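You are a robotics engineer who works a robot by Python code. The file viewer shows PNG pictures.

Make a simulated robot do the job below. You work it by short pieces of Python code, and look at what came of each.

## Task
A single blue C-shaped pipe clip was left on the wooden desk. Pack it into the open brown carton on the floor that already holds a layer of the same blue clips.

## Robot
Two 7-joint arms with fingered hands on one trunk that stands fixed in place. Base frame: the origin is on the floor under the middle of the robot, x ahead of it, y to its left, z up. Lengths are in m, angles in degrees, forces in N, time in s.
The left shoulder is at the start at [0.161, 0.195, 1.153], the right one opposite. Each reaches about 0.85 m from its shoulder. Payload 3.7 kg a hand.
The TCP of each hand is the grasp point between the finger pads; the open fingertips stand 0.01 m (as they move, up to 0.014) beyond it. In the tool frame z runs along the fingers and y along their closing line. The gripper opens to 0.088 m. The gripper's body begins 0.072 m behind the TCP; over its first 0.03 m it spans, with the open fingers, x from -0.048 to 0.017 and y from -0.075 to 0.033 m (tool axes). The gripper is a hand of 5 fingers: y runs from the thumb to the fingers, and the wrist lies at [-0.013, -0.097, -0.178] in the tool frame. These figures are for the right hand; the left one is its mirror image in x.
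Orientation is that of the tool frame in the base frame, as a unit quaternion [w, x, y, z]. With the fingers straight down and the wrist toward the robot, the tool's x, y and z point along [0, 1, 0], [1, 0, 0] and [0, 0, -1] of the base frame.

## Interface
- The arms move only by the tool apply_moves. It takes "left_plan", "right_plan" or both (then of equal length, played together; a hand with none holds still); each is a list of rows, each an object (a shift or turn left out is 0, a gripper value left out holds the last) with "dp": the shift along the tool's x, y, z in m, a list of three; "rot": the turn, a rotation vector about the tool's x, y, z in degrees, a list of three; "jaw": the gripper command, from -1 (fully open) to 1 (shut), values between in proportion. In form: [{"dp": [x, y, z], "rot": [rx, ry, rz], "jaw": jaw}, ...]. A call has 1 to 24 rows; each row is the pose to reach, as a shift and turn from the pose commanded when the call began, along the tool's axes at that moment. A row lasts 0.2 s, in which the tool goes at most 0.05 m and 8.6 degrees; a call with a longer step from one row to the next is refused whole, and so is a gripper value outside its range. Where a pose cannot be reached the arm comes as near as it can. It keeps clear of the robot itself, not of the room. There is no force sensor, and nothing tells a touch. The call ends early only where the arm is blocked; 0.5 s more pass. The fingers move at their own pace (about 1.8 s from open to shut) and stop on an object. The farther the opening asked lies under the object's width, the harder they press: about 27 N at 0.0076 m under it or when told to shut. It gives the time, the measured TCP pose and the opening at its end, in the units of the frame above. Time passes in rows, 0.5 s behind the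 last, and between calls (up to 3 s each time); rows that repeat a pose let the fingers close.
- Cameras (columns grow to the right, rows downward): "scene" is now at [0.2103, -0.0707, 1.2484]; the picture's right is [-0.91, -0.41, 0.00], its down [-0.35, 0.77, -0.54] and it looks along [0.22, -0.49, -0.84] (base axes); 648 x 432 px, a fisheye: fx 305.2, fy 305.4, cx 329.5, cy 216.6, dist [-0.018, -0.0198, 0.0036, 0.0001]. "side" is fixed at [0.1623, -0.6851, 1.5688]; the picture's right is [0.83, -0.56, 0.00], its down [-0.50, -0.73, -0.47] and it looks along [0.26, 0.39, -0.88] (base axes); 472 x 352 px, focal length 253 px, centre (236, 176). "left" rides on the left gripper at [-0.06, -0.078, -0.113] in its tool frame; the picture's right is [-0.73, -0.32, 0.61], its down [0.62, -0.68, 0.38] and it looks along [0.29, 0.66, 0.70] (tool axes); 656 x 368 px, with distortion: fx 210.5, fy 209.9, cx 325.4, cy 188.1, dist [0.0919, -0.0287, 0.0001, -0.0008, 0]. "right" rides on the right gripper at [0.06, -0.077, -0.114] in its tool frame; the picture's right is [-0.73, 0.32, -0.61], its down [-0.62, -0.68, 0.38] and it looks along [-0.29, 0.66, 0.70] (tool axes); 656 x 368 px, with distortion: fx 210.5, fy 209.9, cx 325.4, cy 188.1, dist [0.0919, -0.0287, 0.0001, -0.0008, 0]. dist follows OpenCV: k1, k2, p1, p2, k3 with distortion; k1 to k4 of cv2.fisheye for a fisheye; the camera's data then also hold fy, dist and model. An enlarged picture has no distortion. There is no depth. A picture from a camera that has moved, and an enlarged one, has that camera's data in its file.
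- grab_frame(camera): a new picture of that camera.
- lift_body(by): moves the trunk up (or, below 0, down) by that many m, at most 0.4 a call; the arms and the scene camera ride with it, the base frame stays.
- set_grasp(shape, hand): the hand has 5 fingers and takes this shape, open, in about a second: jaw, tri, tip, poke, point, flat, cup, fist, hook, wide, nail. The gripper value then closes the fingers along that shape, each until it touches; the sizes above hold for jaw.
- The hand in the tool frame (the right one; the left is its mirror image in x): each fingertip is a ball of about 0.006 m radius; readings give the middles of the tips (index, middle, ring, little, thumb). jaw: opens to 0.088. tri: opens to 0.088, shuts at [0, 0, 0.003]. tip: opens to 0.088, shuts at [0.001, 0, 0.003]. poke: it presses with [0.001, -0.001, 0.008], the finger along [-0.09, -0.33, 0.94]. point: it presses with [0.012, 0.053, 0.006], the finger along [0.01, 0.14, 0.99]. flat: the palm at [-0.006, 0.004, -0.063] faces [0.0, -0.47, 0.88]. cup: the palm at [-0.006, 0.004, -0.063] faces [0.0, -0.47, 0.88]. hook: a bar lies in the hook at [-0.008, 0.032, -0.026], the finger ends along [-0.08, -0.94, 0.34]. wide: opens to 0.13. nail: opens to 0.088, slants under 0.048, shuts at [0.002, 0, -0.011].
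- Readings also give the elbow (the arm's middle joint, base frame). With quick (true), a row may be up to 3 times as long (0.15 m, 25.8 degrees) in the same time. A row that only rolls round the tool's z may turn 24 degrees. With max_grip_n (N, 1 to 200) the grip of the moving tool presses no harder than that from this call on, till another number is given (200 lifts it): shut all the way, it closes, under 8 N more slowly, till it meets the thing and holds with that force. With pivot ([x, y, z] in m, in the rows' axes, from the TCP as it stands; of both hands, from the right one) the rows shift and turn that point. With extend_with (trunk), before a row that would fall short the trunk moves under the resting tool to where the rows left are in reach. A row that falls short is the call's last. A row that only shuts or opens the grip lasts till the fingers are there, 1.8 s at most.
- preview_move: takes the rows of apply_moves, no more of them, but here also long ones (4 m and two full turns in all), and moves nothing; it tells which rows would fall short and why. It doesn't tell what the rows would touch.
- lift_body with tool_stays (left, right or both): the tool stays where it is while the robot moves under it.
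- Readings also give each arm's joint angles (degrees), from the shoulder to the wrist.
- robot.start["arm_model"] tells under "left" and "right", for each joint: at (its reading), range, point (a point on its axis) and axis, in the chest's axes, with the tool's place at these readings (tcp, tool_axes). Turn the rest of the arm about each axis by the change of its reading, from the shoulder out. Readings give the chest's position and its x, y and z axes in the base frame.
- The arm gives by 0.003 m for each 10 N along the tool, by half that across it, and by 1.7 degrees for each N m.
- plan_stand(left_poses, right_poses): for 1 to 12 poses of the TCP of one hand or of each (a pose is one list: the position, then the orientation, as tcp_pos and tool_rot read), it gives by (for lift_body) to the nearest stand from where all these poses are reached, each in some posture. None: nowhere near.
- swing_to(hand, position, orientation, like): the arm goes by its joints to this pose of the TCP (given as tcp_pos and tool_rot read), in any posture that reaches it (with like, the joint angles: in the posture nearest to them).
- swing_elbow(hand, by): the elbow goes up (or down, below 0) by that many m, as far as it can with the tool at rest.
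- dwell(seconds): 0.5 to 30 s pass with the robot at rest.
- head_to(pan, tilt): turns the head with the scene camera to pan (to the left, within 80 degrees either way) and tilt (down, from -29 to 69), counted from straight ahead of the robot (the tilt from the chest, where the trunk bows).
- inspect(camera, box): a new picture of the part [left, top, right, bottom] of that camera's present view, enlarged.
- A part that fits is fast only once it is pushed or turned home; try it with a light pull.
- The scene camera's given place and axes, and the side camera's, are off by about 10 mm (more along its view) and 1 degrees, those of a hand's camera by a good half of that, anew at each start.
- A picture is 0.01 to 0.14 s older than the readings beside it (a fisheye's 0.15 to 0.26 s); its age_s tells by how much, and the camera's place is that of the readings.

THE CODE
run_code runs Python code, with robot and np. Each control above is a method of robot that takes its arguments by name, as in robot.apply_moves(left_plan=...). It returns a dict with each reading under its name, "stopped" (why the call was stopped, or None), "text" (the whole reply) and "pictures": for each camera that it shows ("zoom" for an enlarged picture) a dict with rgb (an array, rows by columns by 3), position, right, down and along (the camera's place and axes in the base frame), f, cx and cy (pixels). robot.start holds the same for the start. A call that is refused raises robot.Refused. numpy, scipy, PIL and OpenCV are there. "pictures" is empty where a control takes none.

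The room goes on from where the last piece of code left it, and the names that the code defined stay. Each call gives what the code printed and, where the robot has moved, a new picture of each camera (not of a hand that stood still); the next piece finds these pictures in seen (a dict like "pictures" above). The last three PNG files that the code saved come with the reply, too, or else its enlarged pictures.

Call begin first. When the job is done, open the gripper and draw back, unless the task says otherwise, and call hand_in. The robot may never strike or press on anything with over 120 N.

Request:
begin()

```text
The code runs in /workdir/runs/start0.
time: 0.0
left_tcp_pos: [0.5974, -0.0091, 1.0366]
left_tool_rot: [0.0, 0.707, 0.707, 0.0]
left_grip_width: 0.0878
left_shape: jaw
left_fingertips: [[-0.0041, 0.0489, 0.0013], [0.0092, 0.0499, 0.0035], [0.0227, 0.0494, -0.0006], [0.0361, 0.0474, -0.0154], [0.0, -0.0506, 0.001]]
left_joint angles: [91.7, 16.8, -57.0, 115.1, 40.3, -115.1, 69.7]
left_elbow: [0.4711, 0.2667, 1.0551]
right_tcp_pos: [0.4016, -0.4614, 0.9893]
right_tool_rot: [0.0, 0.707, 0.707, 0.001]
right_grip_width: 0.0876
right_shape: jaw
right_fingertips: [[0.0058, 0.0489, 0.0023], [-0.0091, 0.0499, 0.002], [-0.0237, 0.0509, 0.0005], [-0.0363, 0.0482, -0.0167], [0.0002, -0.0498, 0.0011]]
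right_joint angles: [33.5, 145.1, -58.8, 132.2, 44.2, 8.2, 71.4]
right_elbow: [0.1265, -0.4067, 1.4103]
trunk travel left (down, up): [-0.175, 0.24]
chest position: [0.1427, 0.0006, 1.1604]
chest axes: [[0.9275, 0.0, -0.3737], [0.0, 1.0, 0.0], [0.3737, 0.0, 0.9275]]
head pan, tilt: [-65.7, 57.5]
at 0 s; pictures: scene, right, left, side
```

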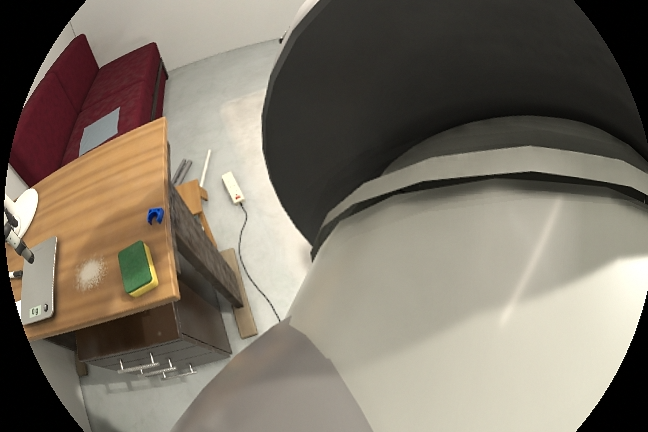

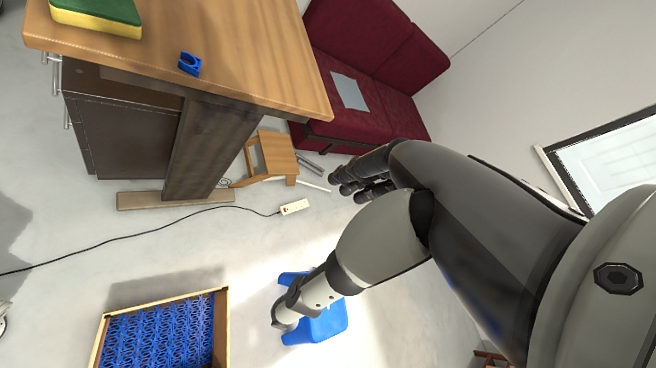

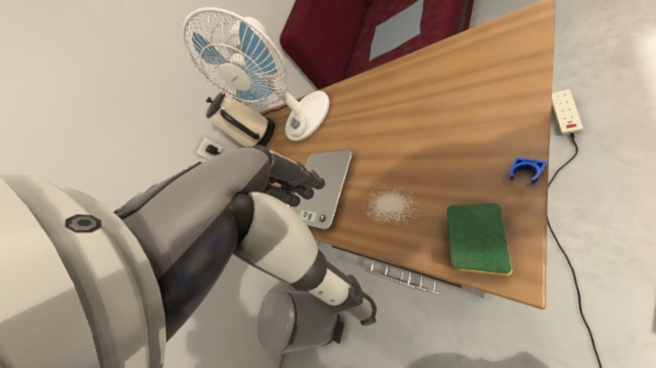

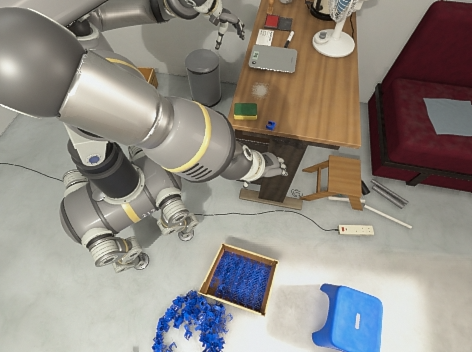

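```python
import json
s=robot.start
for k,v in s.items():
    if k not in('pictures','text'):
        print(k, v)
for k,p in s['pictures'].items():
    print(k,{a:(b if a!='rgb' else b.shape) for a,b in p.items()})
from PIL import Image
r=robot.inspect(camera='side',box=[130,220,330,352])
Image.fromarray(r['pictures']['zoom']['rgb']).save('a.png')
print({a:(b if a!='rgb' else b.shape) for a,b in r['pictures']['zoom'].items()})
r=robot.inspect(camera='side',box=[230,90,310,150])
Image.fromarray(r['pictures']['zoom']['rgb']).save('b.png')
r=robot.inspect(camera='left',box=[480,130,570,210])
Image.fromarray(r['pictures']['zoom']['rgb']).save('c.png')
```

```text
stopped None
time 0.0
left_tcp_pos [0.5974, -0.0091, 1.0366]
left_tool_rot [0.0, 0.707, 0.707, 0.0]
left_grip_width 0.0878
left_shape jaw
left_fingertips [[-0.0041, 0.0489, 0.0013], [0.0092, 0.0499, 0.0035], [0.0227, 0.0494, -0.0006], [0.0361, 0.0474, -0.0154], [0.0, -0.0506, 0.001]]
left_joint angles [91.7, 16.8, -57.0, 115.1, 40.3, -115.1, 69.7]
left_elbow [0.4711, 0.2667, 1.0551]
right_tcp_pos [0.4016, -0.4614, 0.9893]
right_tool_rot [0.0, 0.707, 0.707, 0.001]
right_grip_width 0.0876
right_shape jaw
right_fingertips [[0.0058, 0.0489, 0.0023], [-0.0091, 0.0499, 0.002], [-0.0237, 0.0509, 0.0005], [-0.0363, 0.0482, -0.0167], [0.0002, -0.0498, 0.0011]]
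right_joint angles [33.5, 145.1, -58.8, 132.2, 44.2, 8.2, 71.4]
right_elbow [0.1265, -0.4067, 1.4103]
trunk travel left (down, up) [-0.175, 0.24]
chest position [0.1427, 0.0006, 1.1604]
chest axes [[0.9275, 0.0, -0.3737], [0.0, 1.0, 0.0], [0.3737, 0.0, 0.9275]]
head pan, tilt [-65.7, 57.5]
arm_model {'left': {'at': [91.73, 16.81, -57.03, 115.1, 40.32, -115.08, 69.73], 'range': [[-66.0, 170.0], [-23.0, 147.0], [-147.0, 147.0], [2.0, 144.0], [-164.0, 164.0], [-115.0, 115.0], [-172.0, 172.0]], 'point': [[0.02, 0.125, 0.0], [0.02, 0.195, 0.0], [0.1155, 0.2239, 0.0029], [0.3452, 0.2671, 0.0262], [0.3543, 0.1812, 0.0818], [0.3123, 0.0037, 0.1835], [0.3594, 0.0037, 0.1552]], 'axis': [[0.0, -1.0, 0.0], [-0.0303, 0.0, 0.9995], [-0.9568, -0.2892, -0.029], [0.1827, -0.5209, -0.8339], [0.2012, 0.85, -0.4869], [-0.4834, -0.3461, -0.804], [-0.8569, -0.0005, 0.5154]], 'slides': [False, False, False, False, False, False, False], 'tcp': [0.4687, -0.0088, 0.0549], 'tool_axes': [[-0.0003, 1.0, 0.0005], [0.9274, 0.0001, 0.3742], [0.3742, 0.0006, -0.9274]]}, 'right': {'at': [33.49, 145.07, -58.77, 132.21, 44.21, 8.18, 71.38], 'range': [[-66.0, 170.0], [-23.0, 147.0], [-147.0, 147.0], [2.0, 144.0], [-164.0, 164.0], [-115.0, 115.0], [-172.0, 172.0]], 'point': [[0.02, -0.125, 0.0], [0.02, -0.195, 0.0], [-0.0252, -0.2522, 0.0683], [-0.1095, -0.4066, 0.2239], [-0.0243, -0.4467, 0.1826], [0.1479, -0.4748, 0.0677], [0.195, -0.4748, 0.0393]], 'axis': [[0.0, -1.0, 0.0], [-0.834, 0.0, -0.5517], [-0.4523, -0.5726, 0.6838], [0.5494, 0.4251, 0.7194], [0.8243, -0.1346, -0.5499], [0.4893, -0.3194, 0.8115], [0.8564, 0.0002, -0.5163]], 'slides': [False, False, False, False, False, False, False], 'tcp': [0.3041, -0.4621, -0.0611], 'tool_axes': [[-0.0001, 1.0, 0.0002], [0.9277, 0.0, 0.3733], [0.3733, 0.0002, -0.9277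]]}}
scene {'position': array([ 0.2103, -0.0707,  1.2484]), 'right': array([-0.9114, -0.4115,  0.    ]), 'down': array([-0.347 ,  0.7685, -0.5376]), 'along': array([ 0.2212, -0.49  , -0.8432]), 'f': 305.2, 'cx': 329.5, 'cy': 216.6, 'fy': 305.4, 'dist': array([-0.018 , -0.0198,  0.0036,  0.0001]), 'model': 'fisheye', 'age_s': 0.24, 'rgb': (432, 648, 3)}
right {'position': array([ 0.3237, -0.4029,  1.105 ]), 'right': array([ 0.3231, -0.7262,  0.6068]), 'down': array([-0.6815, -0.6235, -0.3833]), 'along': array([ 0.6566, -0.2897, -0.6964]), 'f': 210.5, 'cx': 325.4, 'cy': 188.1, 'fy': 209.9, 'dist': array([ 0.0919, -0.0287,  0.0001, -0.0008,  0.    ]), 'model': 'radial', 'age_s': 0.106, 'rgb': (368, 656, 3)}
left {'position': array([ 0.5191, -0.0696,  1.1491]), 'right': array([-0.3222, -0.7258, -0.6077]), 'down': array([-0.6804,  0.6239, -0.3845]), 'along': array([ 0.6582,  0.2896, -0.6948]), 'f': 210.5, 'cx': 325.4, 'cy': 188.1, 'fy': 209.9, 'dist': array([ 0.0919, -0.0287,  0.0001, -0.0008,  0.    ]), 'model': 'radial', 'age_s': 0.094, 'rgb': (368, 656, 3)}
side {'position': array([ 0.1623, -0.6851,  1.5688]), 'right': array([ 0.8281, -0.5606,  0.    ]), 'down': array([-0.4954, -0.7318, -0.468 ]), 'along': array([ 0.2624,  0.3875, -0.8837]), 'f': 253.0, 'cx': 236.0, 'cy': 176.0, 'age_s': 0.096, 'rgb': (352, 472, 3)}
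{'position': array([ 0.1623, -0.6851,  1.5688]), 'right': array([ 0.8281, -0.5606,  0.    ]), 'down': array([-0.4954, -0.7318, -0.468 ]), 'along': array([ 0.2624,  0.3875, -0.8837]), 'f': 597.0, 'cx': 250.2, 'cy': -63.4, 'age_s': 0.096, 'rgb': (352, 472, 3)}
at 0 s; pictures: a.png, b.png, c.png
```

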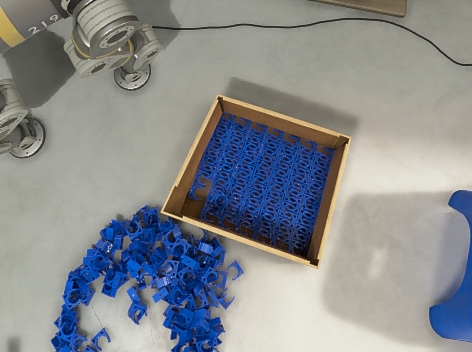

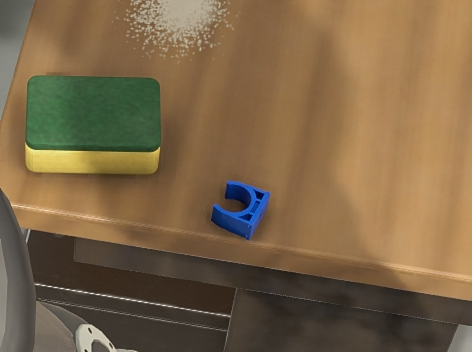

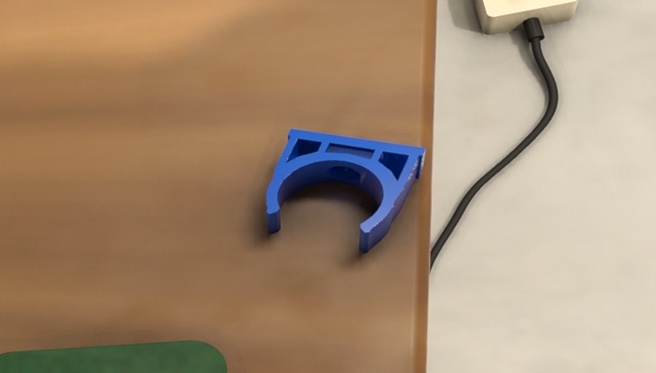

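```python
import cv2
from scipy.spatial.transform import Rotation as R
np.set_printoptions(precision=4,suppress=True)
def ray(p,u,v):
    K=np.array([[p['f'],0,p['cx']],[0,p.get('fy',p['f']),p['cy']],[0,0,1.]])
    pt=np.array([[[u,v]]],float)
    m=p.get('model')
    if m=='fisheye': x,y=cv2.fisheye.undistortPoints(pt,K,np.array(p['dist'],float))[0,0]
    elif 'dist' in p and p['dist'] is not None: x,y=cv2.undistortPointsIter(pt,K,np.array(p['dist'],float),None,None,(3,100,1e-9))[0,0]
    else: x,y=(u-p['cx'])/p['f'],(v-p['cy'])/p['f']
    d=x*np.array(p['right'])+y*np.array(p['down'])+np.array(p['along'])
    return np.array(p['position']),d/np.linalg.norm(d)
def proj(p,X):
    X=np.atleast_2d(X)-np.array(p['position'])
    c=np.stack([X@p['right'],X@p['down'],X@p['along']],1)
    K=np.array([[p['f'],0,p['cx']],[0,p.get('fy',p['f']),p['cy']],[0,0,1.]])
    m=p.get('model')
    if m=='fisheye': return cv2.fisheye.projectPoints(c[None],np.zeros(3),np.zeros(3),K,np.array(p['dist'],float))[0][0]
    d=np.array(p['dist'],float) if 'dist' in p else np.zeros(5)
    return cv2.projectPoints(c,np.zeros(3),np.zeros(3),K,d)[0][:,0]
def tri(rays):
    A=np.zeros((3,3));b=np.zeros(3)
    for o,d in rays:
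        M=np.eye(3)-np.outer(d,d);A+=M;b+=M@o
    X=np.linalg.solve(A,b)
    return X,[np.linalg.norm(np.cross(X-o,d)) for o,d in rays]
def onz(p,u,v,z):
    o,d=ray(p,u,v);return o+d*(z-o[2])/d[2]
def zoom(cam,box,name=None):
    r=robot.inspect(camera=cam,box=[int(b) for b in box]);p=r['pictures']['zoom']
    if name: Image.fromarray(p['rgb']).save(name)
    return p
P=s['pictures']
print(tri([ray(P['scene'],155,215),ray(P['right'],190,63),ray(P['left'],528,168),ray(P['side'],271,125)]))
print('corner',tri([ray(P['scene'],180,296),ray(P['right'],22,30),ray(P['left'],546,305)]))
print('corner2',tri([ray(P['scene'],165,118),ray(P['right'],333,118),ray(P['side'],361,144)]))
print('carton',tri([ray(P['right'],103,314),ray(P['side'],222,244)]),tri([ray(P['right'],228,287),ray(P['side'],278,261)]))
z1=zoom('right',[160,35,220,90],'a.png')
z2=zoom('right',[80,270,250,368],'b.png')
z3=zoom('side',[190,235,290,320],'c.png')
```

```text
(array([ 0.6587, -0.2051,  0.7665]), [np.float64(0.015589006939017304), np.float64(0.003907607513980152), np.float64(0.005043285789268198), np.float64(0.014681351062911997)])
corner (array([ 0.5149, -0.0917,  0.7628]), [np.float64(0.0033995422077804805), np.float64(0.0013502979692632377), np.float64(0.0033873024754688076)])
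corner2 (array([ 0.9127, -0.4752,  0.7461]), [np.float64(0.015874441113628908), np.float64(0.0019131148156421203), np.float64(0.014205370154819015)])
carton (array([ 0.2915, -0.3471,  0.0254]), [np.float64(0.0020300165669168775), np.float64(0.0020300165669168324)]) (array([ 0.4936, -0.618 ,  0.1133]), [np.float64(0.004873236344099371), np.float64(0.004873236344099318)])
at 0 s; pictures: a.png, b.png, c.png
```

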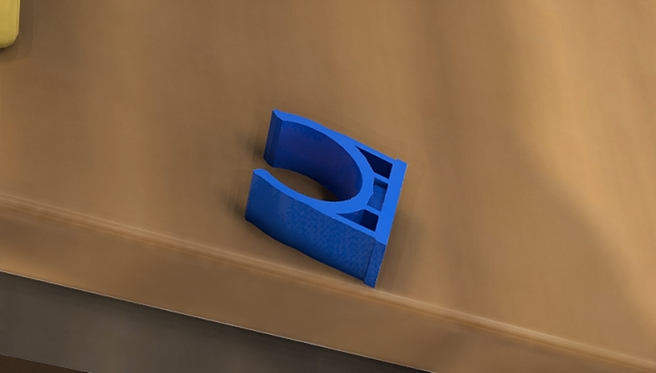

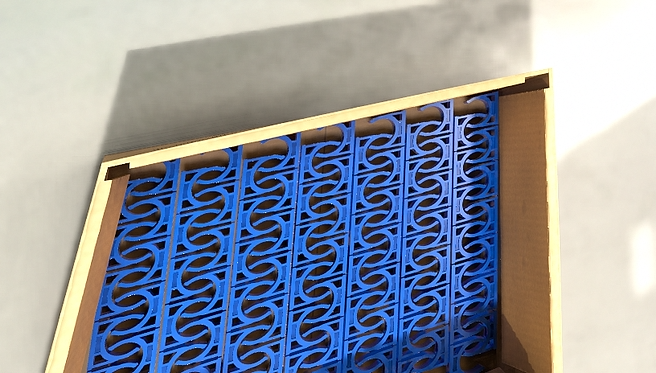

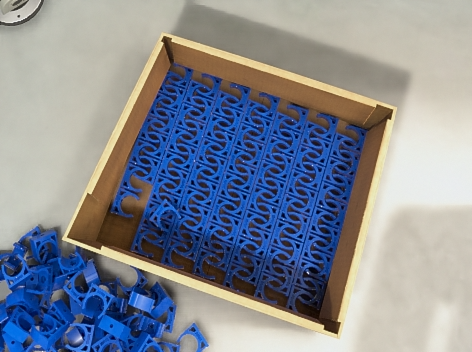

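```python
print('A',tri([ray(z2,102,162),ray(z3,163,34)]))
print('B',tri([ray(z2,553,68),ray(z3,397,106)]))
for z in (0.08,0.11,0.14):
    print(z,[onz(z3,*uv,z) for uv in [(163,34),(397,106),(338,336),(63,238)]])
print('clip', tri([ray(z1,406,163),ray(P['left'],516,157)]))
q=[0,0.7071,0.7071,0]
for xy in [(0.3,-0.6),(0.25,-0.5),(0.2,-0.58),(0.3,-0.5)]:
  for z in (0.05,0.1,0.15,0.2,0.25,0.3):
    try:
        r=robot.plan_stand(right_poses=[[xy[0],xy[1],z]+q])
        print(xy,z,r['text'][:300])
    except Exception as e: print(xy,z,e)
```

```text
A (array([ 0.2933, -0.3483,  0.0457]), [np.float64(0.000978442788703143), np.float64(0.000978442788703169)])
B (array([ 0.5025, -0.6189,  0.1061]), [np.float64(0.006617197523180248), np.float64(0.00661719752318028)])
0.08 [array([ 0.2896, -0.3554,  0.08  ]), array([ 0.5017, -0.6168,  0.08  ]), array([ 0.2687, -0.7911,  0.08  ]), array([ 0.0413, -0.5033,  0.08  ])]
0.11 [array([ 0.287, -0.362,  0.11 ]), array([ 0.4949, -0.6182,  0.11  ]), array([ 0.2666, -0.789 ,  0.11  ]), array([ 0.0437, -0.5069,  0.11  ])]
0.14 [array([ 0.2845, -0.3687,  0.14  ]), array([ 0.488 , -0.6195,  0.14  ]), array([ 0.2644, -0.7868,  0.14  ]), array([ 0.0462, -0.5106,  0.14  ])]
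clip (array([ 0.6748, -0.2075,  0.7758]), [np.float64(0.003131324066596478), np.float64(0.0031313240665962554)])
(0.3, -0.6) 0.05 by: None
(0.3, -0.6) 0.1 by: None
(0.3, -0.6) 0.15 by: None
(0.3, -0.6) 0.2 by: None
(0.3, -0.6) 0.25 by: None
(0.3, -0.6) 0.3 by: None
(0.25, -0.5) 0.05 by: None
(0.25, -0.5) 0.1 by: None
(0.25, -0.5) 0.15 by: None
(0.25, -0.5) 0.2 by: None
(0.25, -0.5) 0.25 by: None
(0.25, -0.5) 0.3 by: None
(0.2, -0.58) 0.05 by: None
(0.2, -0.58) 0.1 by: None
(0.2, -0.58) 0.15 by: None
(0.2, -0.58) 0.2 by: None
(0.2, -0.58) 0.25 by: None
(0.2, -0.58) 0.3 by: None
(0.3, -0.5) 0.05 by: None
(0.3, -0.5) 0.1 by: None
(0.3, -0.5) 0.15 by: None
(0.3, -0.5) 0.2 by: None
(0.3, -0.5) 0.25 by: None
(0.3, -0.5) 0.3 by: None
at 0 s; pictures: scene, side
```

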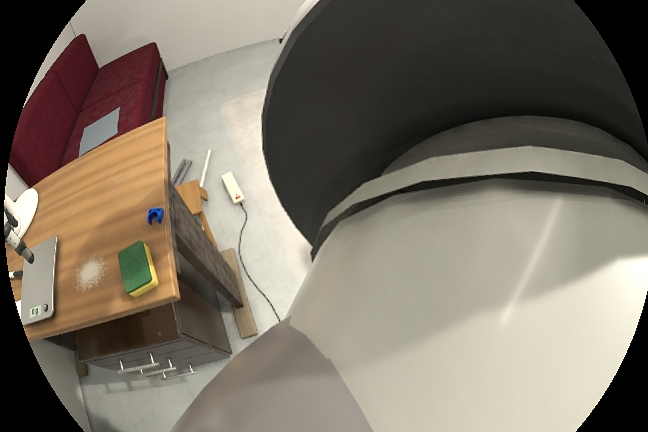

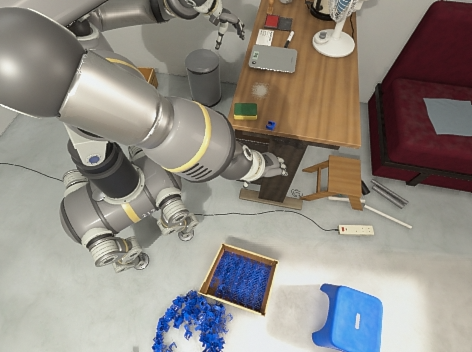

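```python
AM=s['arm_model']
def fk(hand,q,full=False):
    m=AM[hand]; T=np.eye(4); pts=[]
    for i in range(7):
        a=np.array(m['axis'][i]);a=a/np.linalg.norm(a);p=np.array(m['point'][i])
        pts.append(T[:3,:3]@p+T[:3,3])
        Ri=R.from_rotvec(a*np.radians(q[i]-m['at'][i])).as_matrix()
        Ti=np.eye(4);Ti[:3,:3]=Ri;Ti[:3,3]=p-Ri@p
        T=T@Ti
    pos=T[:3,:3]@np.array(m['tcp'])+T[:3,3]
    Rm=T[:3,:3]@np.array(m['tool_axes']).T
    return (pos,Rm,np.array(pts)) if full else (pos,Rm)
Cp=np.array(s['chest position']);CR=np.array(s['chest axes']).T
pos,Rm,pts=fk('right',s['right_joint angles'],True)
print(CR@pos+Cp,CR@Rm,pts@CR.T+Cp)
def quat(Rm):
    x,y,z,w=R.from_matrix(Rm).as_quat();return [float(w),float(x),float(y),float(z)]
def mat(q): return R.from_quat([q[1],q[2],q[3],q[0]]).as_matrix()
R0=mat([0,0.7071,0.7071,0])
for xy in [(0.27,-0.56),(0.27,-0.45)]:
  for yaw in (0,-45,-90):
    for tilt in (0,-28):
      Rm=R.from_euler('z',yaw,degrees=True).as_matrix()@R0@R.from_euler('x',tilt,degrees=True).as_matrix()
      out=[]
      for z in (0.2,0.25,0.3,0.35,0.4,0.45):
        r=robot.plan_stand(right_poses=[[xy[0],xy[1],z]+quat(Rm)])
        out.append((z,r['by']))
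      print(xy,yaw,tilt,Rm[:,2],out)
```

```text
[ 0.4018 -0.4617  0.9902] [[ 0.0005  0.9999 -0.0004]
 [ 1.     -0.0005  0.    ]
 [ 0.     -0.0004 -0.9999]] [[ 0.1613 -0.1244  1.1529]
 [ 0.1613 -0.1944  1.1529]
 [ 0.1448 -0.2516  1.2332]
 [ 0.1247 -0.4059  1.4091]
 [ 0.1883 -0.446   1.339 ]
 [ 0.305  -0.4743  1.168 ]
 [ 0.3381 -0.4743  1.1241]]
(0.27, -0.56) 0 0 [ 0.  0. -1.] [(0.2, None), (0.25, None), (0.3, None), (0.35, None), (0.4, -0.1), (0.45, -0.1)]
(0.27, -0.56) 0 -28 [ 0.4695  0.     -0.8829] [(0.2, None), (0.25, None), (0.3, None), (0.35, None), (0.4, None), (0.45, None)]
(0.27, -0.56) -45 0 [ 0.  0. -1.] [(0.2, None), (0.25, None), (0.3, None), (0.35, -0.1), (0.4, -0.1), (0.45, -0.1)]
(0.27, -0.56) -45 -28 [ 0.332  -0.332  -0.8829] [(0.2, None), (0.25, None), (0.3, None), (0.35, None), (0.4, -0.1), (0.45, -0.1)]
(0.27, -0.56) -90 0 [ 0.  0. -1.] [(0.2, None), (0.25, None), (0.3, None), (0.35, -0.1), (0.4, -0.1), (0.45, -0.1)]
(0.27, -0.56) -90 -28 [ 0.     -0.4695 -0.8829] [(0.2, None), (0.25, None), (0.3, None), (0.35, None), (0.4, -0.1), (0.45, -0.1)]
(0.27, -0.45) 0 0 [ 0.  0. -1.] [(0.2, None), (0.25, None), (0.3, None), (0.35, -0.1), (0.4, -0.1), (0.45, -0.1)]
(0.27, -0.45) 0 -28 [ 0.4695  0.     -0.8829] [(0.2, None), (0.25, None), (0.3, None), (0.35, None), (0.4, None), (0.45, -0.1)]
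(0.27, -0.45) -45 0 [ 0.  0. -1.] [(0.2, None), (0.25, None), (0.3, -0.1), (0.35, -0.1), (0.4, -0.1), (0.45, -0.1)]
(0.27, -0.45) -45 -28 [ 0.332  -0.332  -0.8829] [(0.2, None), (0.25, None), (0.3, None), (0.35, -0.1), (0.4, -0.1), (0.45, -0.1)]
(0.27, -0.45) -90 0 [ 0.  0. -1.] [(0.2, None), (0.25, None), (0.3, -0.1), (0.35, -0.1), (0.4, -0.1), (0.45, -0.1)]
(0.27, -0.45) -90 -28 [ 0.     -0.4695 -0.8829] [(0.2, None), (0.25, None), (0.3, None), (0.35, None), (0.4, None), (0.45, 0.0)]
at 0 s; pictures: scene, side
```

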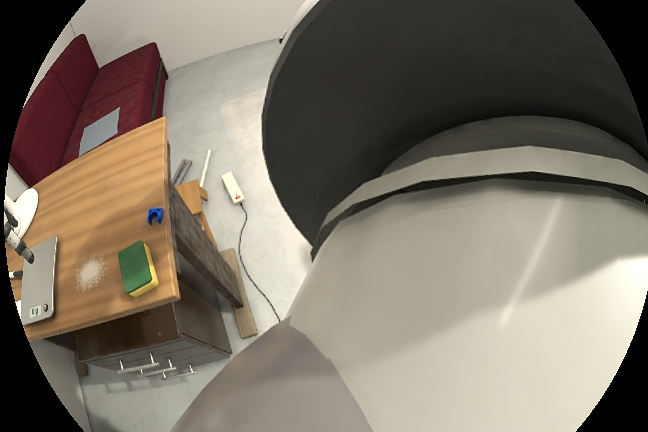

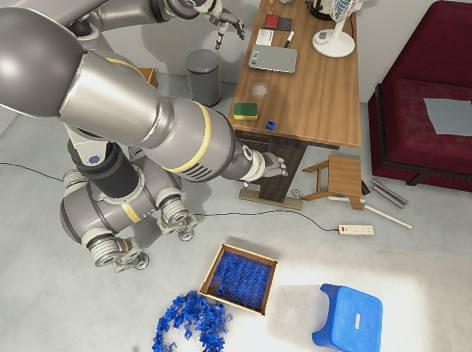

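```python
state=dict(s)
def upd(r):
    for k,v in r.items():
        if k not in('pictures','text'): state[k]=v
    return r
def pose(hand): return np.array(state[hand+'_tcp_pos']),mat(state[hand+'_tool_rot'])
def rows_to(hand,pos,Rm,step=0.03,astep=6,jaw=None,n=None):
    p0,R0_=pose(hand)
    dp=R0_.T@(np.array(pos)-p0); rv=R.from_matrix(R0_.T@Rm).as_rotvec(degrees=True)
    if n is None: n=max(1,int(np.ceil(max(np.linalg.norm(dp)/step,np.linalg.norm(rv)/astep))))
    rows=[]
    for i in range(1,n+1):
        row={'dp':[float(a) for a in dp*i/n],'rot':[float(a) for a in rv*i/n]}
        if jaw is not None: row['jaw']=jaw
        rows.append(row)
    return rows
def show(hand='right'):
    p,Rm=pose(hand)
    print('t',state['time'],'stopped',state['stopped'],hand,p,'y',Rm[:,1],'z',Rm[:,2],'w',state[hand+'_grip_width'],'q',state[hand+'_joint angles'],'elbow',state[hand+'_elbow'])
def goto(hand,pos,Rm=None,step=0.03,astep=6,jaw=None,**kw):
    if Rm is None: Rm=pose(hand)[1]
    rows=rows_to(hand,pos,Rm,step,astep,jaw)
    assert len(rows)<=24,len(rows)
    r=upd(robot.apply_moves(**{hand+'_plan':rows},**kw)); show(hand)
    return r
def prev(hand,pos,Rm=None,step=0.03,astep=6):
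    if Rm is None: Rm=pose(hand)[1]
    r=robot.preview_move(**{hand+'_plan':rows_to(hand,pos,Rm,step,astep)});print(r['text']);return r
def Rdown(yaw,tilt=0): return R.from_euler('z',yaw,degrees=True).as_matrix()@R0@R.from_euler('x',tilt,degrees=True).as_matrix()
zl=zoom('left',[500,148,556,192],'a.png')
print(zl['rgb'].shape)
prev('right',[0.58,-0.27,0.92],Rdown(35))
```

```text
(373, 656, 3)
every row is in reach
right fingertips at the last pose, as now bent (base frame): [[0.617, -0.239, 0.918], [0.626, -0.25, 0.917], [0.634, -0.261, 0.92], [0.64, -0.273, 0.936], [0.539, -0.3, 0.919]]
at 0 s; pictures: scene, side, a.png
```

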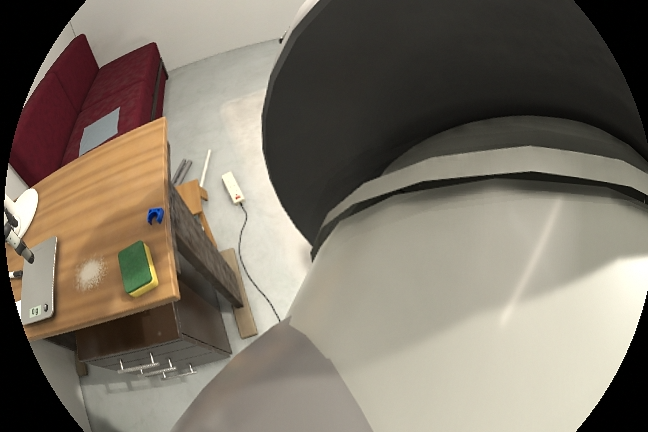

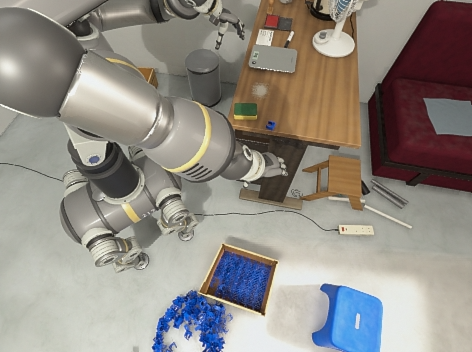

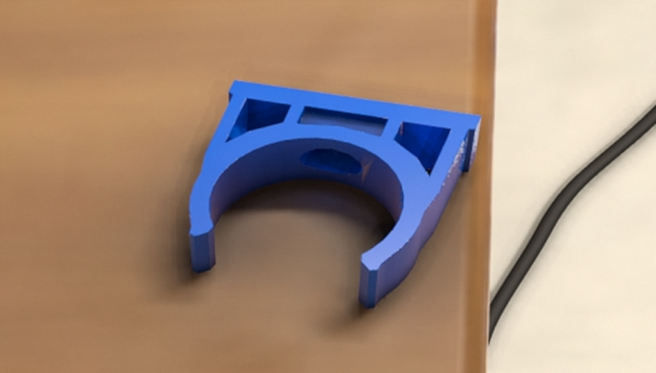

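```python
feat={'b_far':[(zl,235,81),(z1,407,163)],'b_near':[(zl,480,116),(z1,386,244)],'tip_far':[(zl,197,233),(z1,275,111)],'tip_near':[(zl,370,265),(z1,256,171)],'tip_far_bot':[(zl,199,271),(z1,266,160)],'tip_near_bot':[(zl,368,307),(z1,246,217)]}
for k,v in feat.items(): print(k,tri([ray(*a) for a in v]))
r=goto('right',[0.56,-0.31,0.92],Rdown(35))
pr=r['pictures']['right']
uv=proj(pr,[0.657,-0.205,0.77])[0];print(uv)
z4=zoom('right',[uv[0]-55,uv[1]-35,uv[0]+55,uv[1]+35],'a.png')
```

```text
b_far (array([ 0.6746, -0.2075,  0.7757]), [np.float64(0.00357608090199824), np.float64(0.003576080901998035)])
b_near (array([ 0.6474, -0.2231,  0.7749]), [np.float64(0.0031470435075722247), np.float64(0.0031470435075722034)])
tip_far (array([ 0.656 , -0.1839,  0.7764]), [np.float64(0.0030622058338423243), np.float64(0.003062205833842446)])
tip_near (array([ 0.6366, -0.1952,  0.7756]), [np.float64(0.0026284752714537973), np.float64(0.0026284752714538628)])
tip_far_bot (array([ 0.6561, -0.184 ,  0.7604]), [np.float64(0.003055163912195578), np.float64(0.00305516391219578)])
tip_near_bot (array([ 0.6361, -0.1949,  0.7604]), [np.float64(0.0028688167691746144), np.float64(0.00286881676917465)])
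t 2.1 stopped None right [ 0.561  -0.3092  0.9203] y [ 0.8194  0.5732 -0.0045] z [-0.0036 -0.0026 -1.    ] w 0.0876 q [-8.5, 136.6, -9.0, 118.7, 40.3, 6.7, 68.2] elbow [0.3062, -0.4304, 1.3456]
Traceback (most recent call last):
  File "code6", line 5, in <module>
    pr=r['pictures']['right']
       ~~~~~~~~~~~~~^^^^^^^^^
KeyError: 'right'
at 2 s; pictures: scene, right, side
```

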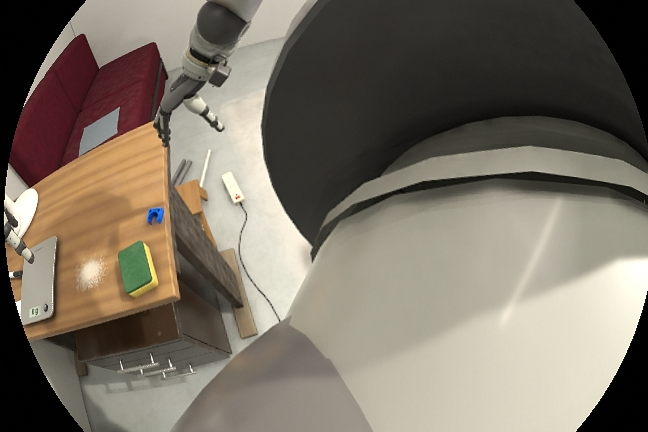

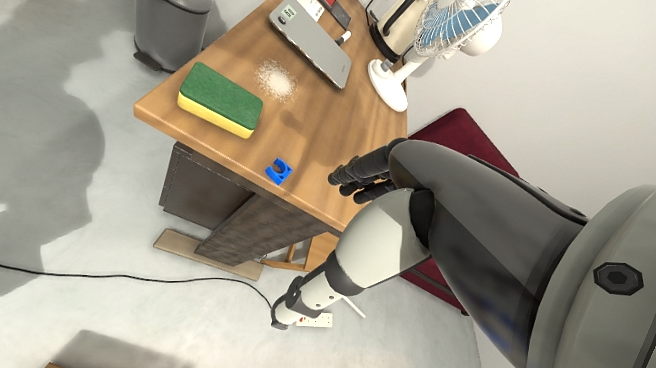

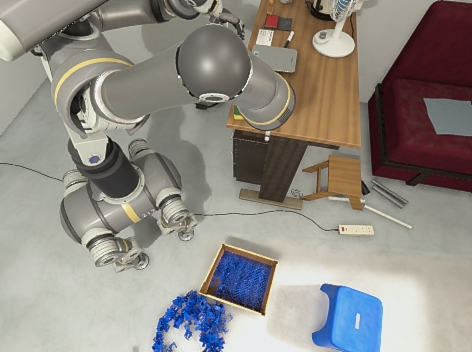

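```python
def grab(cam): return robot.grab_frame(camera=cam)['pictures'][cam]
def zoomat(cam,X,w,name=None):
    p=grab(cam);uv=proj(p,X)[0];H,W=p['rgb'].shape[:2];h=w*H/W
    l=np.clip(uv[0]-w/2,0,W-w);t=np.clip(uv[1]-h/2,0,H-h)
    return zoom(cam,[l,t,l+w,t+h],name)
C=np.array([0.654,-0.202,0.768])
z4=zoomat('right',C,80,'a.png')
r=upd(robot.set_grasp(shape='tri',hand='right'))
r=goto('right',[0.654,-0.202,0.87],Rdown(30))
z5=zoomat('right',C,110,'b.png')
print(state['right_fingertips'])
```

```text
t 4.8 stopped None right [ 0.6518 -0.2029  0.8703] y [0.8638 0.5038 0.0017] z [ 0.001   0.0017 -1.    ] w 0.0864 q [-35.6, 143.2, 21.4, 106.2, 46.4, -9.0, 74.5] elbow [0.404, -0.3855, 1.2756]
[[0.007, 0.0491, 0.0024], [-0.0069, 0.0503, 0.0029], [-0.0209, -0.0062, -0.0457], [-0.0314, -0.0071, -0.0523], [0.0002, -0.0498, 0.0011]]
at 5 s; pictures: scene, right, side, a.png, b.png
```

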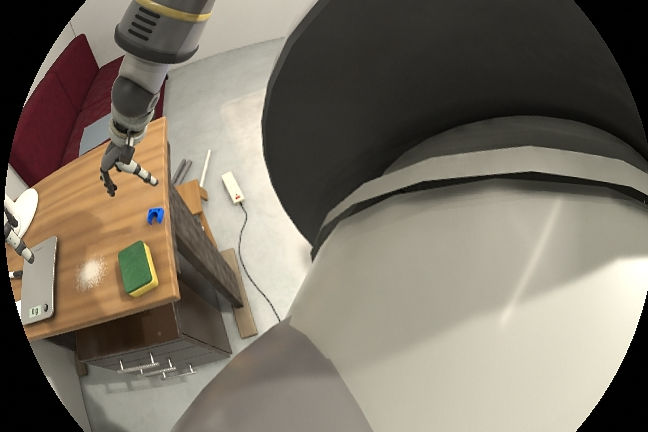

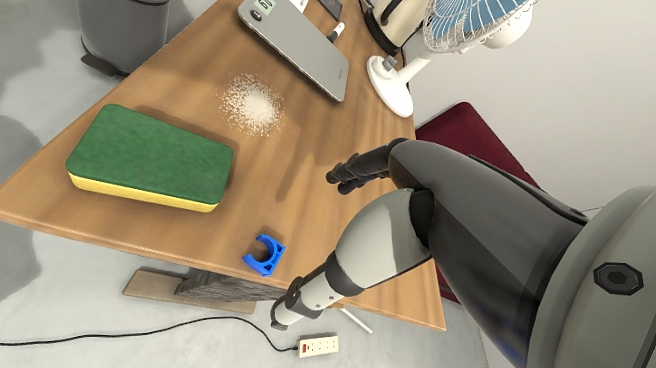

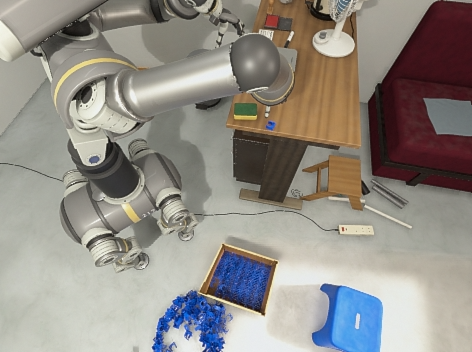

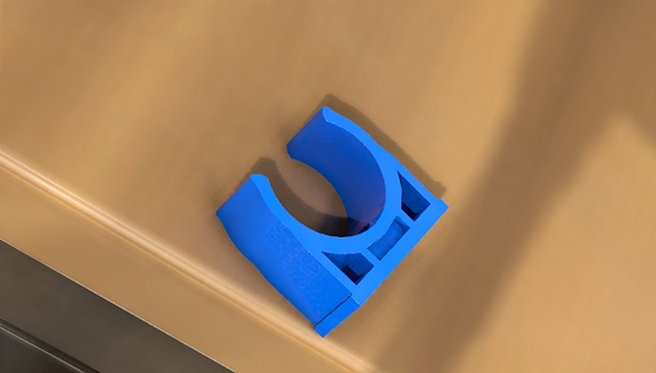

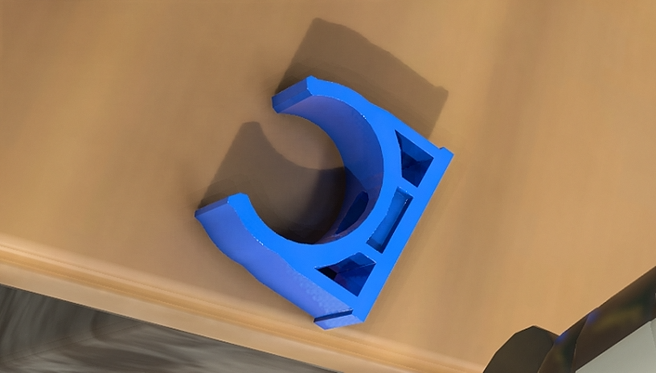

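```python
feat={'b_far':[(z1,407,163),(z4,448,206),(z5,454,155)],'b_near':[(z1,386,244),(z4,361,305),(z5,363,322)],
'tip_far':[(z1,275,111),(z4,325,107),(z5,310,77)],'tip_near':[(z1,256,171),(z4,253,175),(z5,234,196)],
'tip_far_bot':[(z1,266,160),(z4,287,147),(z5,273,98)],'tip_near_bot':[(z1,246,217),(z4,217,213),(z5,196,214)],'b_near_bot':[(z1,374,288),(z4,323,337),(z5,325,329)]}
for k,v in feat.items():
    X,e=tri([ray(*a) for a in v]);print(k,X,np.array(e))
pr=grab('right');p,Rm=pose('right')
tips=np.array(state['right_fingertips'])@Rm.T+p
uv=proj(pr,tips);print(uv)
im=cv2.resize(pr['rgb'],None,fx=3,fy=3,interpolation=cv2.INTER_CUBIC)
for u,v in uv: cv2.circle(im,(int(u*3+1),int(v*3+1)),5,(255,0,0),-1)
Image.fromarray(im[400:1100,600:1400]).save('a.png')
```

```text
b_far [ 0.6758 -0.2092  0.775 ] [0.0027 0.0023 0.0021]
b_near [ 0.648  -0.2248  0.7743] [0.0026 0.0025 0.0021]
tip_far [ 0.6576 -0.185   0.7751] [0.0023 0.0023 0.0018]
tip_near [ 0.6375 -0.1964  0.7745] [0.0023 0.0025 0.0016]
tip_far_bot [ 0.6574 -0.1851  0.7592] [0.0025 0.0025 0.002 ]
tip_near_bot [ 0.6365 -0.1966  0.7598] [0.0024 0.0026 0.0019]
b_near_bot [ 0.6484 -0.2247  0.7583] [0.0025 0.0025 0.0021]
[[334.9509 179.1229]
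 [346.3242 188.5499]
 [397.816  240.7506]
 [420.9579 250.8039]
 [291.3659 307.1349]]
at 5 s; pictures: a.png
```

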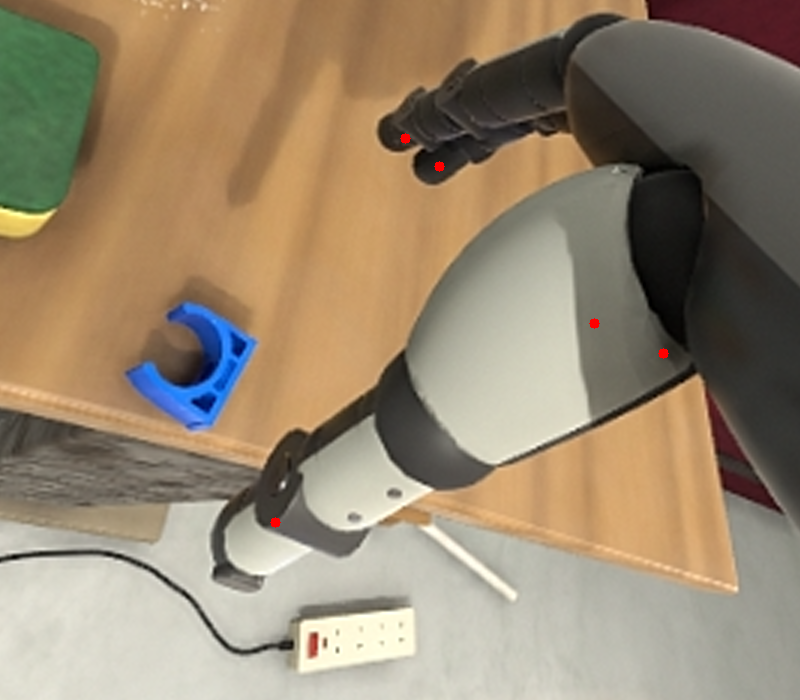

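```python
from scipy.optimize import least_squares
def corr(p,x):
    B=np.stack([p['right'],p['down'],p['along']],1)
    B2=B@R.from_rotvec(x[3:6]).as_matrix()
    q=dict(p);q['position']=np.array(p['position'])+B@x[:3];q['right'],q['down'],q['along']=B2.T
    return q
keys=list(feat)
X0=np.array([tri([ray(*a) for a in feat[k]])[0] for k in keys])
def res(x):
    out=[];X=x[6:].reshape(-1,3)
    for k,Xk in zip(keys,X):
        for p,u,v in feat[k]:
            o,d=ray(corr(p,x),u,v);out+=list(np.cross(Xk-o,d)/0.0007)
    out+=list(x[:3]/0.005)+list(x[3:6]/np.radians(0.6))
    return np.array(out)
sol=least_squares(res,np.r_[np.zeros(6),X0.ravel()])
xc=sol.x[:6];print(xc[:3],np.degrees(xc[3:]),sol.cost)
for k,X in zip(keys,sol.x[6:].reshape(-1,3)):print(k,X)
print(proj(corr(pr,xc),tips))
```

```text
[ 0.0044 -0.0013  0.0045] [-0.0672  0.1252 -0.8448] 2.3008015820104037
b_far [ 0.686  -0.2101  0.7679]
b_near [ 0.6574 -0.2265  0.7677]
tip_far [ 0.6677 -0.1854  0.7669]
tip_near [ 0.6468 -0.1974  0.7668]
tip_far_bot [ 0.6674 -0.1856  0.7505]
tip_near_bot [ 0.6459 -0.1978  0.7517]
b_near_bot [ 0.6578 -0.2265  0.7512]
[[329.5184 180.2759]
 [341.1666 190.0689]
 [390.8887 245.9168]
 [414.566  256.797 ]
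 [278.8399 314.0116]]
at 5 s; pictures: none, as the robot has not moved
```

```python
C=np.array([0.664,-0.205,0.762])
r=goto('right',[0.69,-0.205,0.84],Rdown(-10))
z6=zoomat('right',C,130,'a.png')
r=goto('right',[0.664,-0.205,0.815],Rdown(30))
z7=zoomat('right',C,150,'b.png')
Xs=sol.x[6:].reshape(-1,3)
print(keys)
print(proj(corr(z6,xc),Xs));print(proj(corr(z7,xc),Xs))
```

```text
t 6.5 stopped None right [ 0.6891 -0.2056  0.8408] y [ 0.9839 -0.1788 -0.0038] z [-0.0046 -0.0038 -1.    ] w 0.0864 q [-51.2, 142.5, 41.6, 101.6, 47.9, -46.0, 100.2] elbow [0.431, -0.3813, 1.2089]
t 8.2 stopped None right [ 0.6659 -0.206   0.8143] y [0.8615 0.5077 0.0047] z [ 0.0062 -0.0012 -1.    ] w 0.0864 q [-48.2, 140.6, 29.4, 99.4, 41.1, -10.9, 72.9] elbow [0.4204, -0.3942, 1.2165]
['b_far', 'b_near', 'tip_far', 'tip_near', 'tip_far_bot', 'tip_near_bot', 'b_near_bot']
[[368.81    80.9433]
 [394.1269 283.69  ]
 [190.3699 135.3225]
 [203.441  301.4927]
 [158.9833 148.6964]
 [171.1534 309.6301]
 [352.1802 283.1663]]
[[406.6194 168.2461]
 [330.5791 322.155 ]
 [276.6038  92.1675]
 [207.1004 200.633 ]
 [239.5075 115.2596]
 [170.5313 219.987 ]
 [289.8007 328.9553]]
at 9 s; pictures: scene, right, side, a.png, b.png
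```

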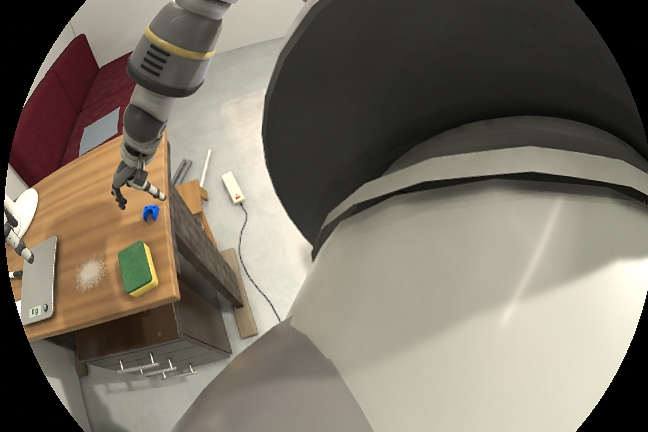

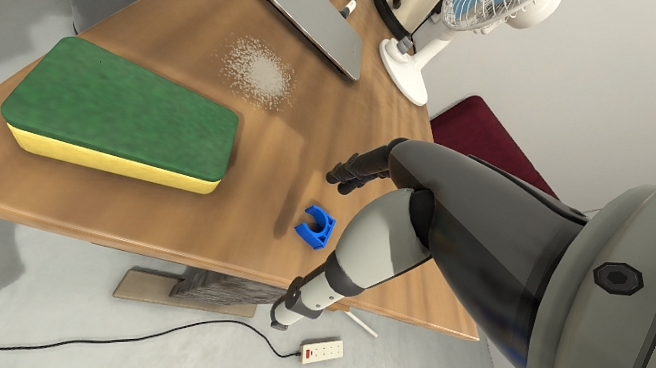

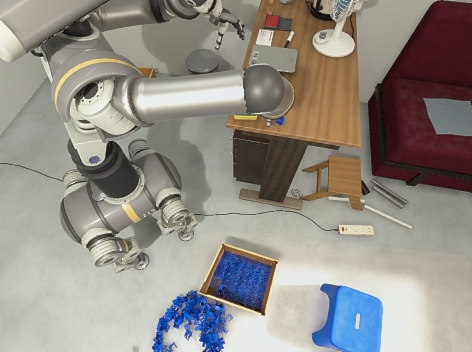

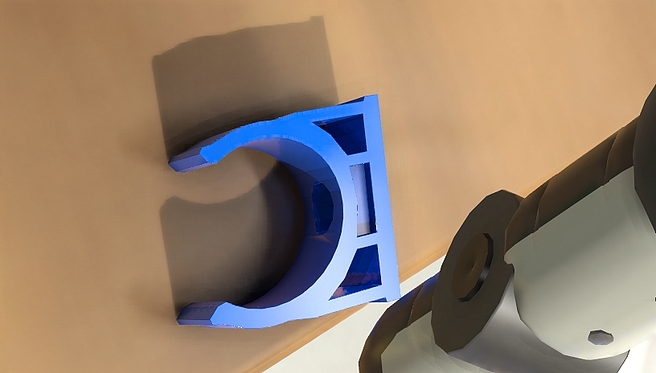

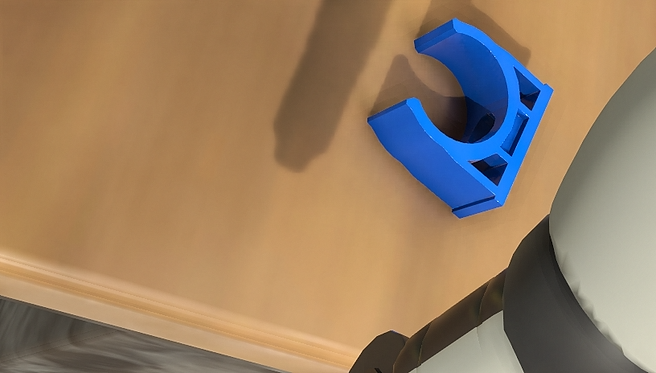

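```python
r=upd(robot.dwell(seconds=2));show()
C=np.array([0.68,-0.19,0.762])
z8=zoomat('right',C,110,'a.png')
zl2=zoomat('left',C,70,'b.png')
for k,uv in {'b_far':(553,90),'b_near':(502,205),'tip_far':(454,19),'tip_near':(410,99)}.items(): print(k,onz(corr(z7,xc),*uv,0.7675))
for k,uv in {'b_far':(377,95),'b_near':(400,299),'tip_far':(202,151),'tip_near':(211,320)}.items(): print(k,onz(corr(z6,xc),*uv,0.7675))
```

```text
t 10.5 stopped None right [ 0.6659 -0.2061  0.8143] y [0.8615 0.5077 0.0055] z [ 0.0055  0.0015 -1.    ] w 0.0864 q [-48.2, 140.6, 29.4, 99.4, 41.2, -10.9, 73.0] elbow [0.4204, -0.3942, 1.2165]
b_far [ 0.7332 -0.2121  0.7675]
b_near [ 0.7041 -0.2273  0.7675]
tip_far [ 0.7152 -0.187   0.7675]
tip_near [ 0.6945 -0.1982  0.7675]
b_far [ 0.6844 -0.2126  0.7675]
b_near [ 0.6555 -0.2285  0.7675]
tip_far [ 0.666  -0.1879  0.7675]
tip_near [ 0.6447 -0.1993  0.7675]
at 11 s; pictures: scene, side, a.png, b.png
```

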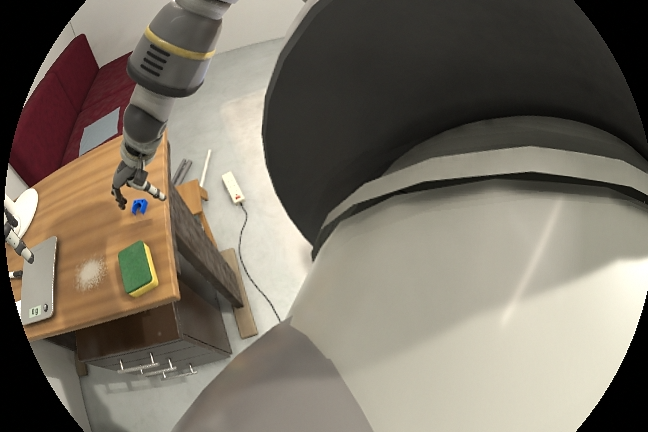

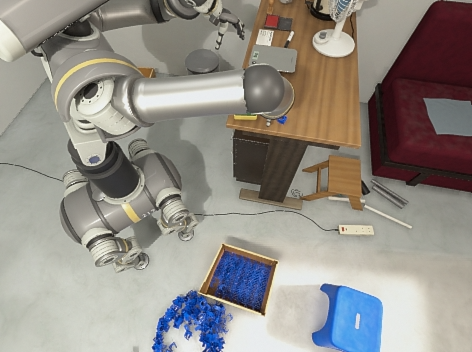

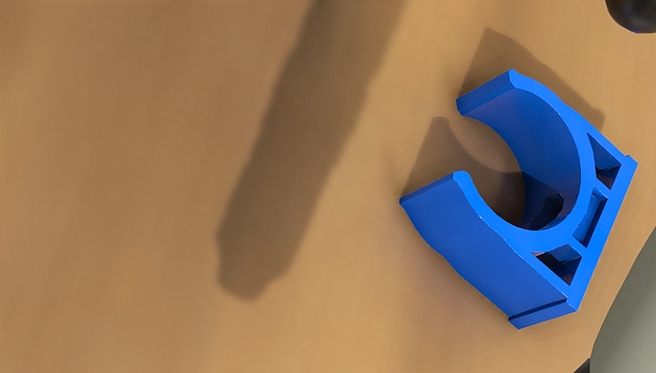

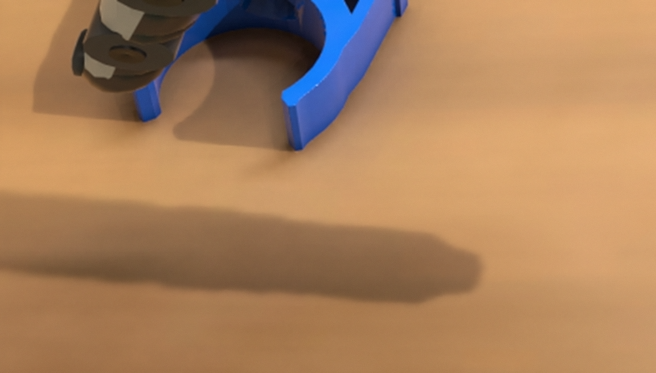

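```python
f8={'b_far':(637,163),'b_near':(577,310),'tip_far':(511,70),'tip_near':(455,172)}
for k,uv in f8.items(): print(k,onz(corr(z8,xc),*uv,0.7675))
r=upd(robot.dwell(seconds=2))
z9=zoomat('right',C,110,'a.png')
print(np.abs(z9['rgb'].astype(int)-z8['rgb']).mean())
C=np.array([0.713,-0.207,0.762])
r=goto('right',[0.713,-0.207,0.815],Rdown(29))
z10=zoomat('right',C,110,'b.png')
```

```text
b_far [ 0.7459 -0.212   0.7675]
b_near [ 0.717  -0.2273  0.7675]
tip_far [ 0.728  -0.1869  0.7675]
tip_near [ 0.7067 -0.198   0.7675]
5.91596645524096
t 13.5 stopped None right [ 0.7139 -0.2063  0.8145] y [ 0.8775  0.4796 -0.0034] z [-0.002  -0.0034 -1.    ] w 0.0864 q [-50.3, 147.1, 28.7, 87.6, 79.3, -6.3, 40.8] elbow [0.442, -0.3607, 1.2129]
at 13 s; pictures: scene, right, side, a.png, b.png
```

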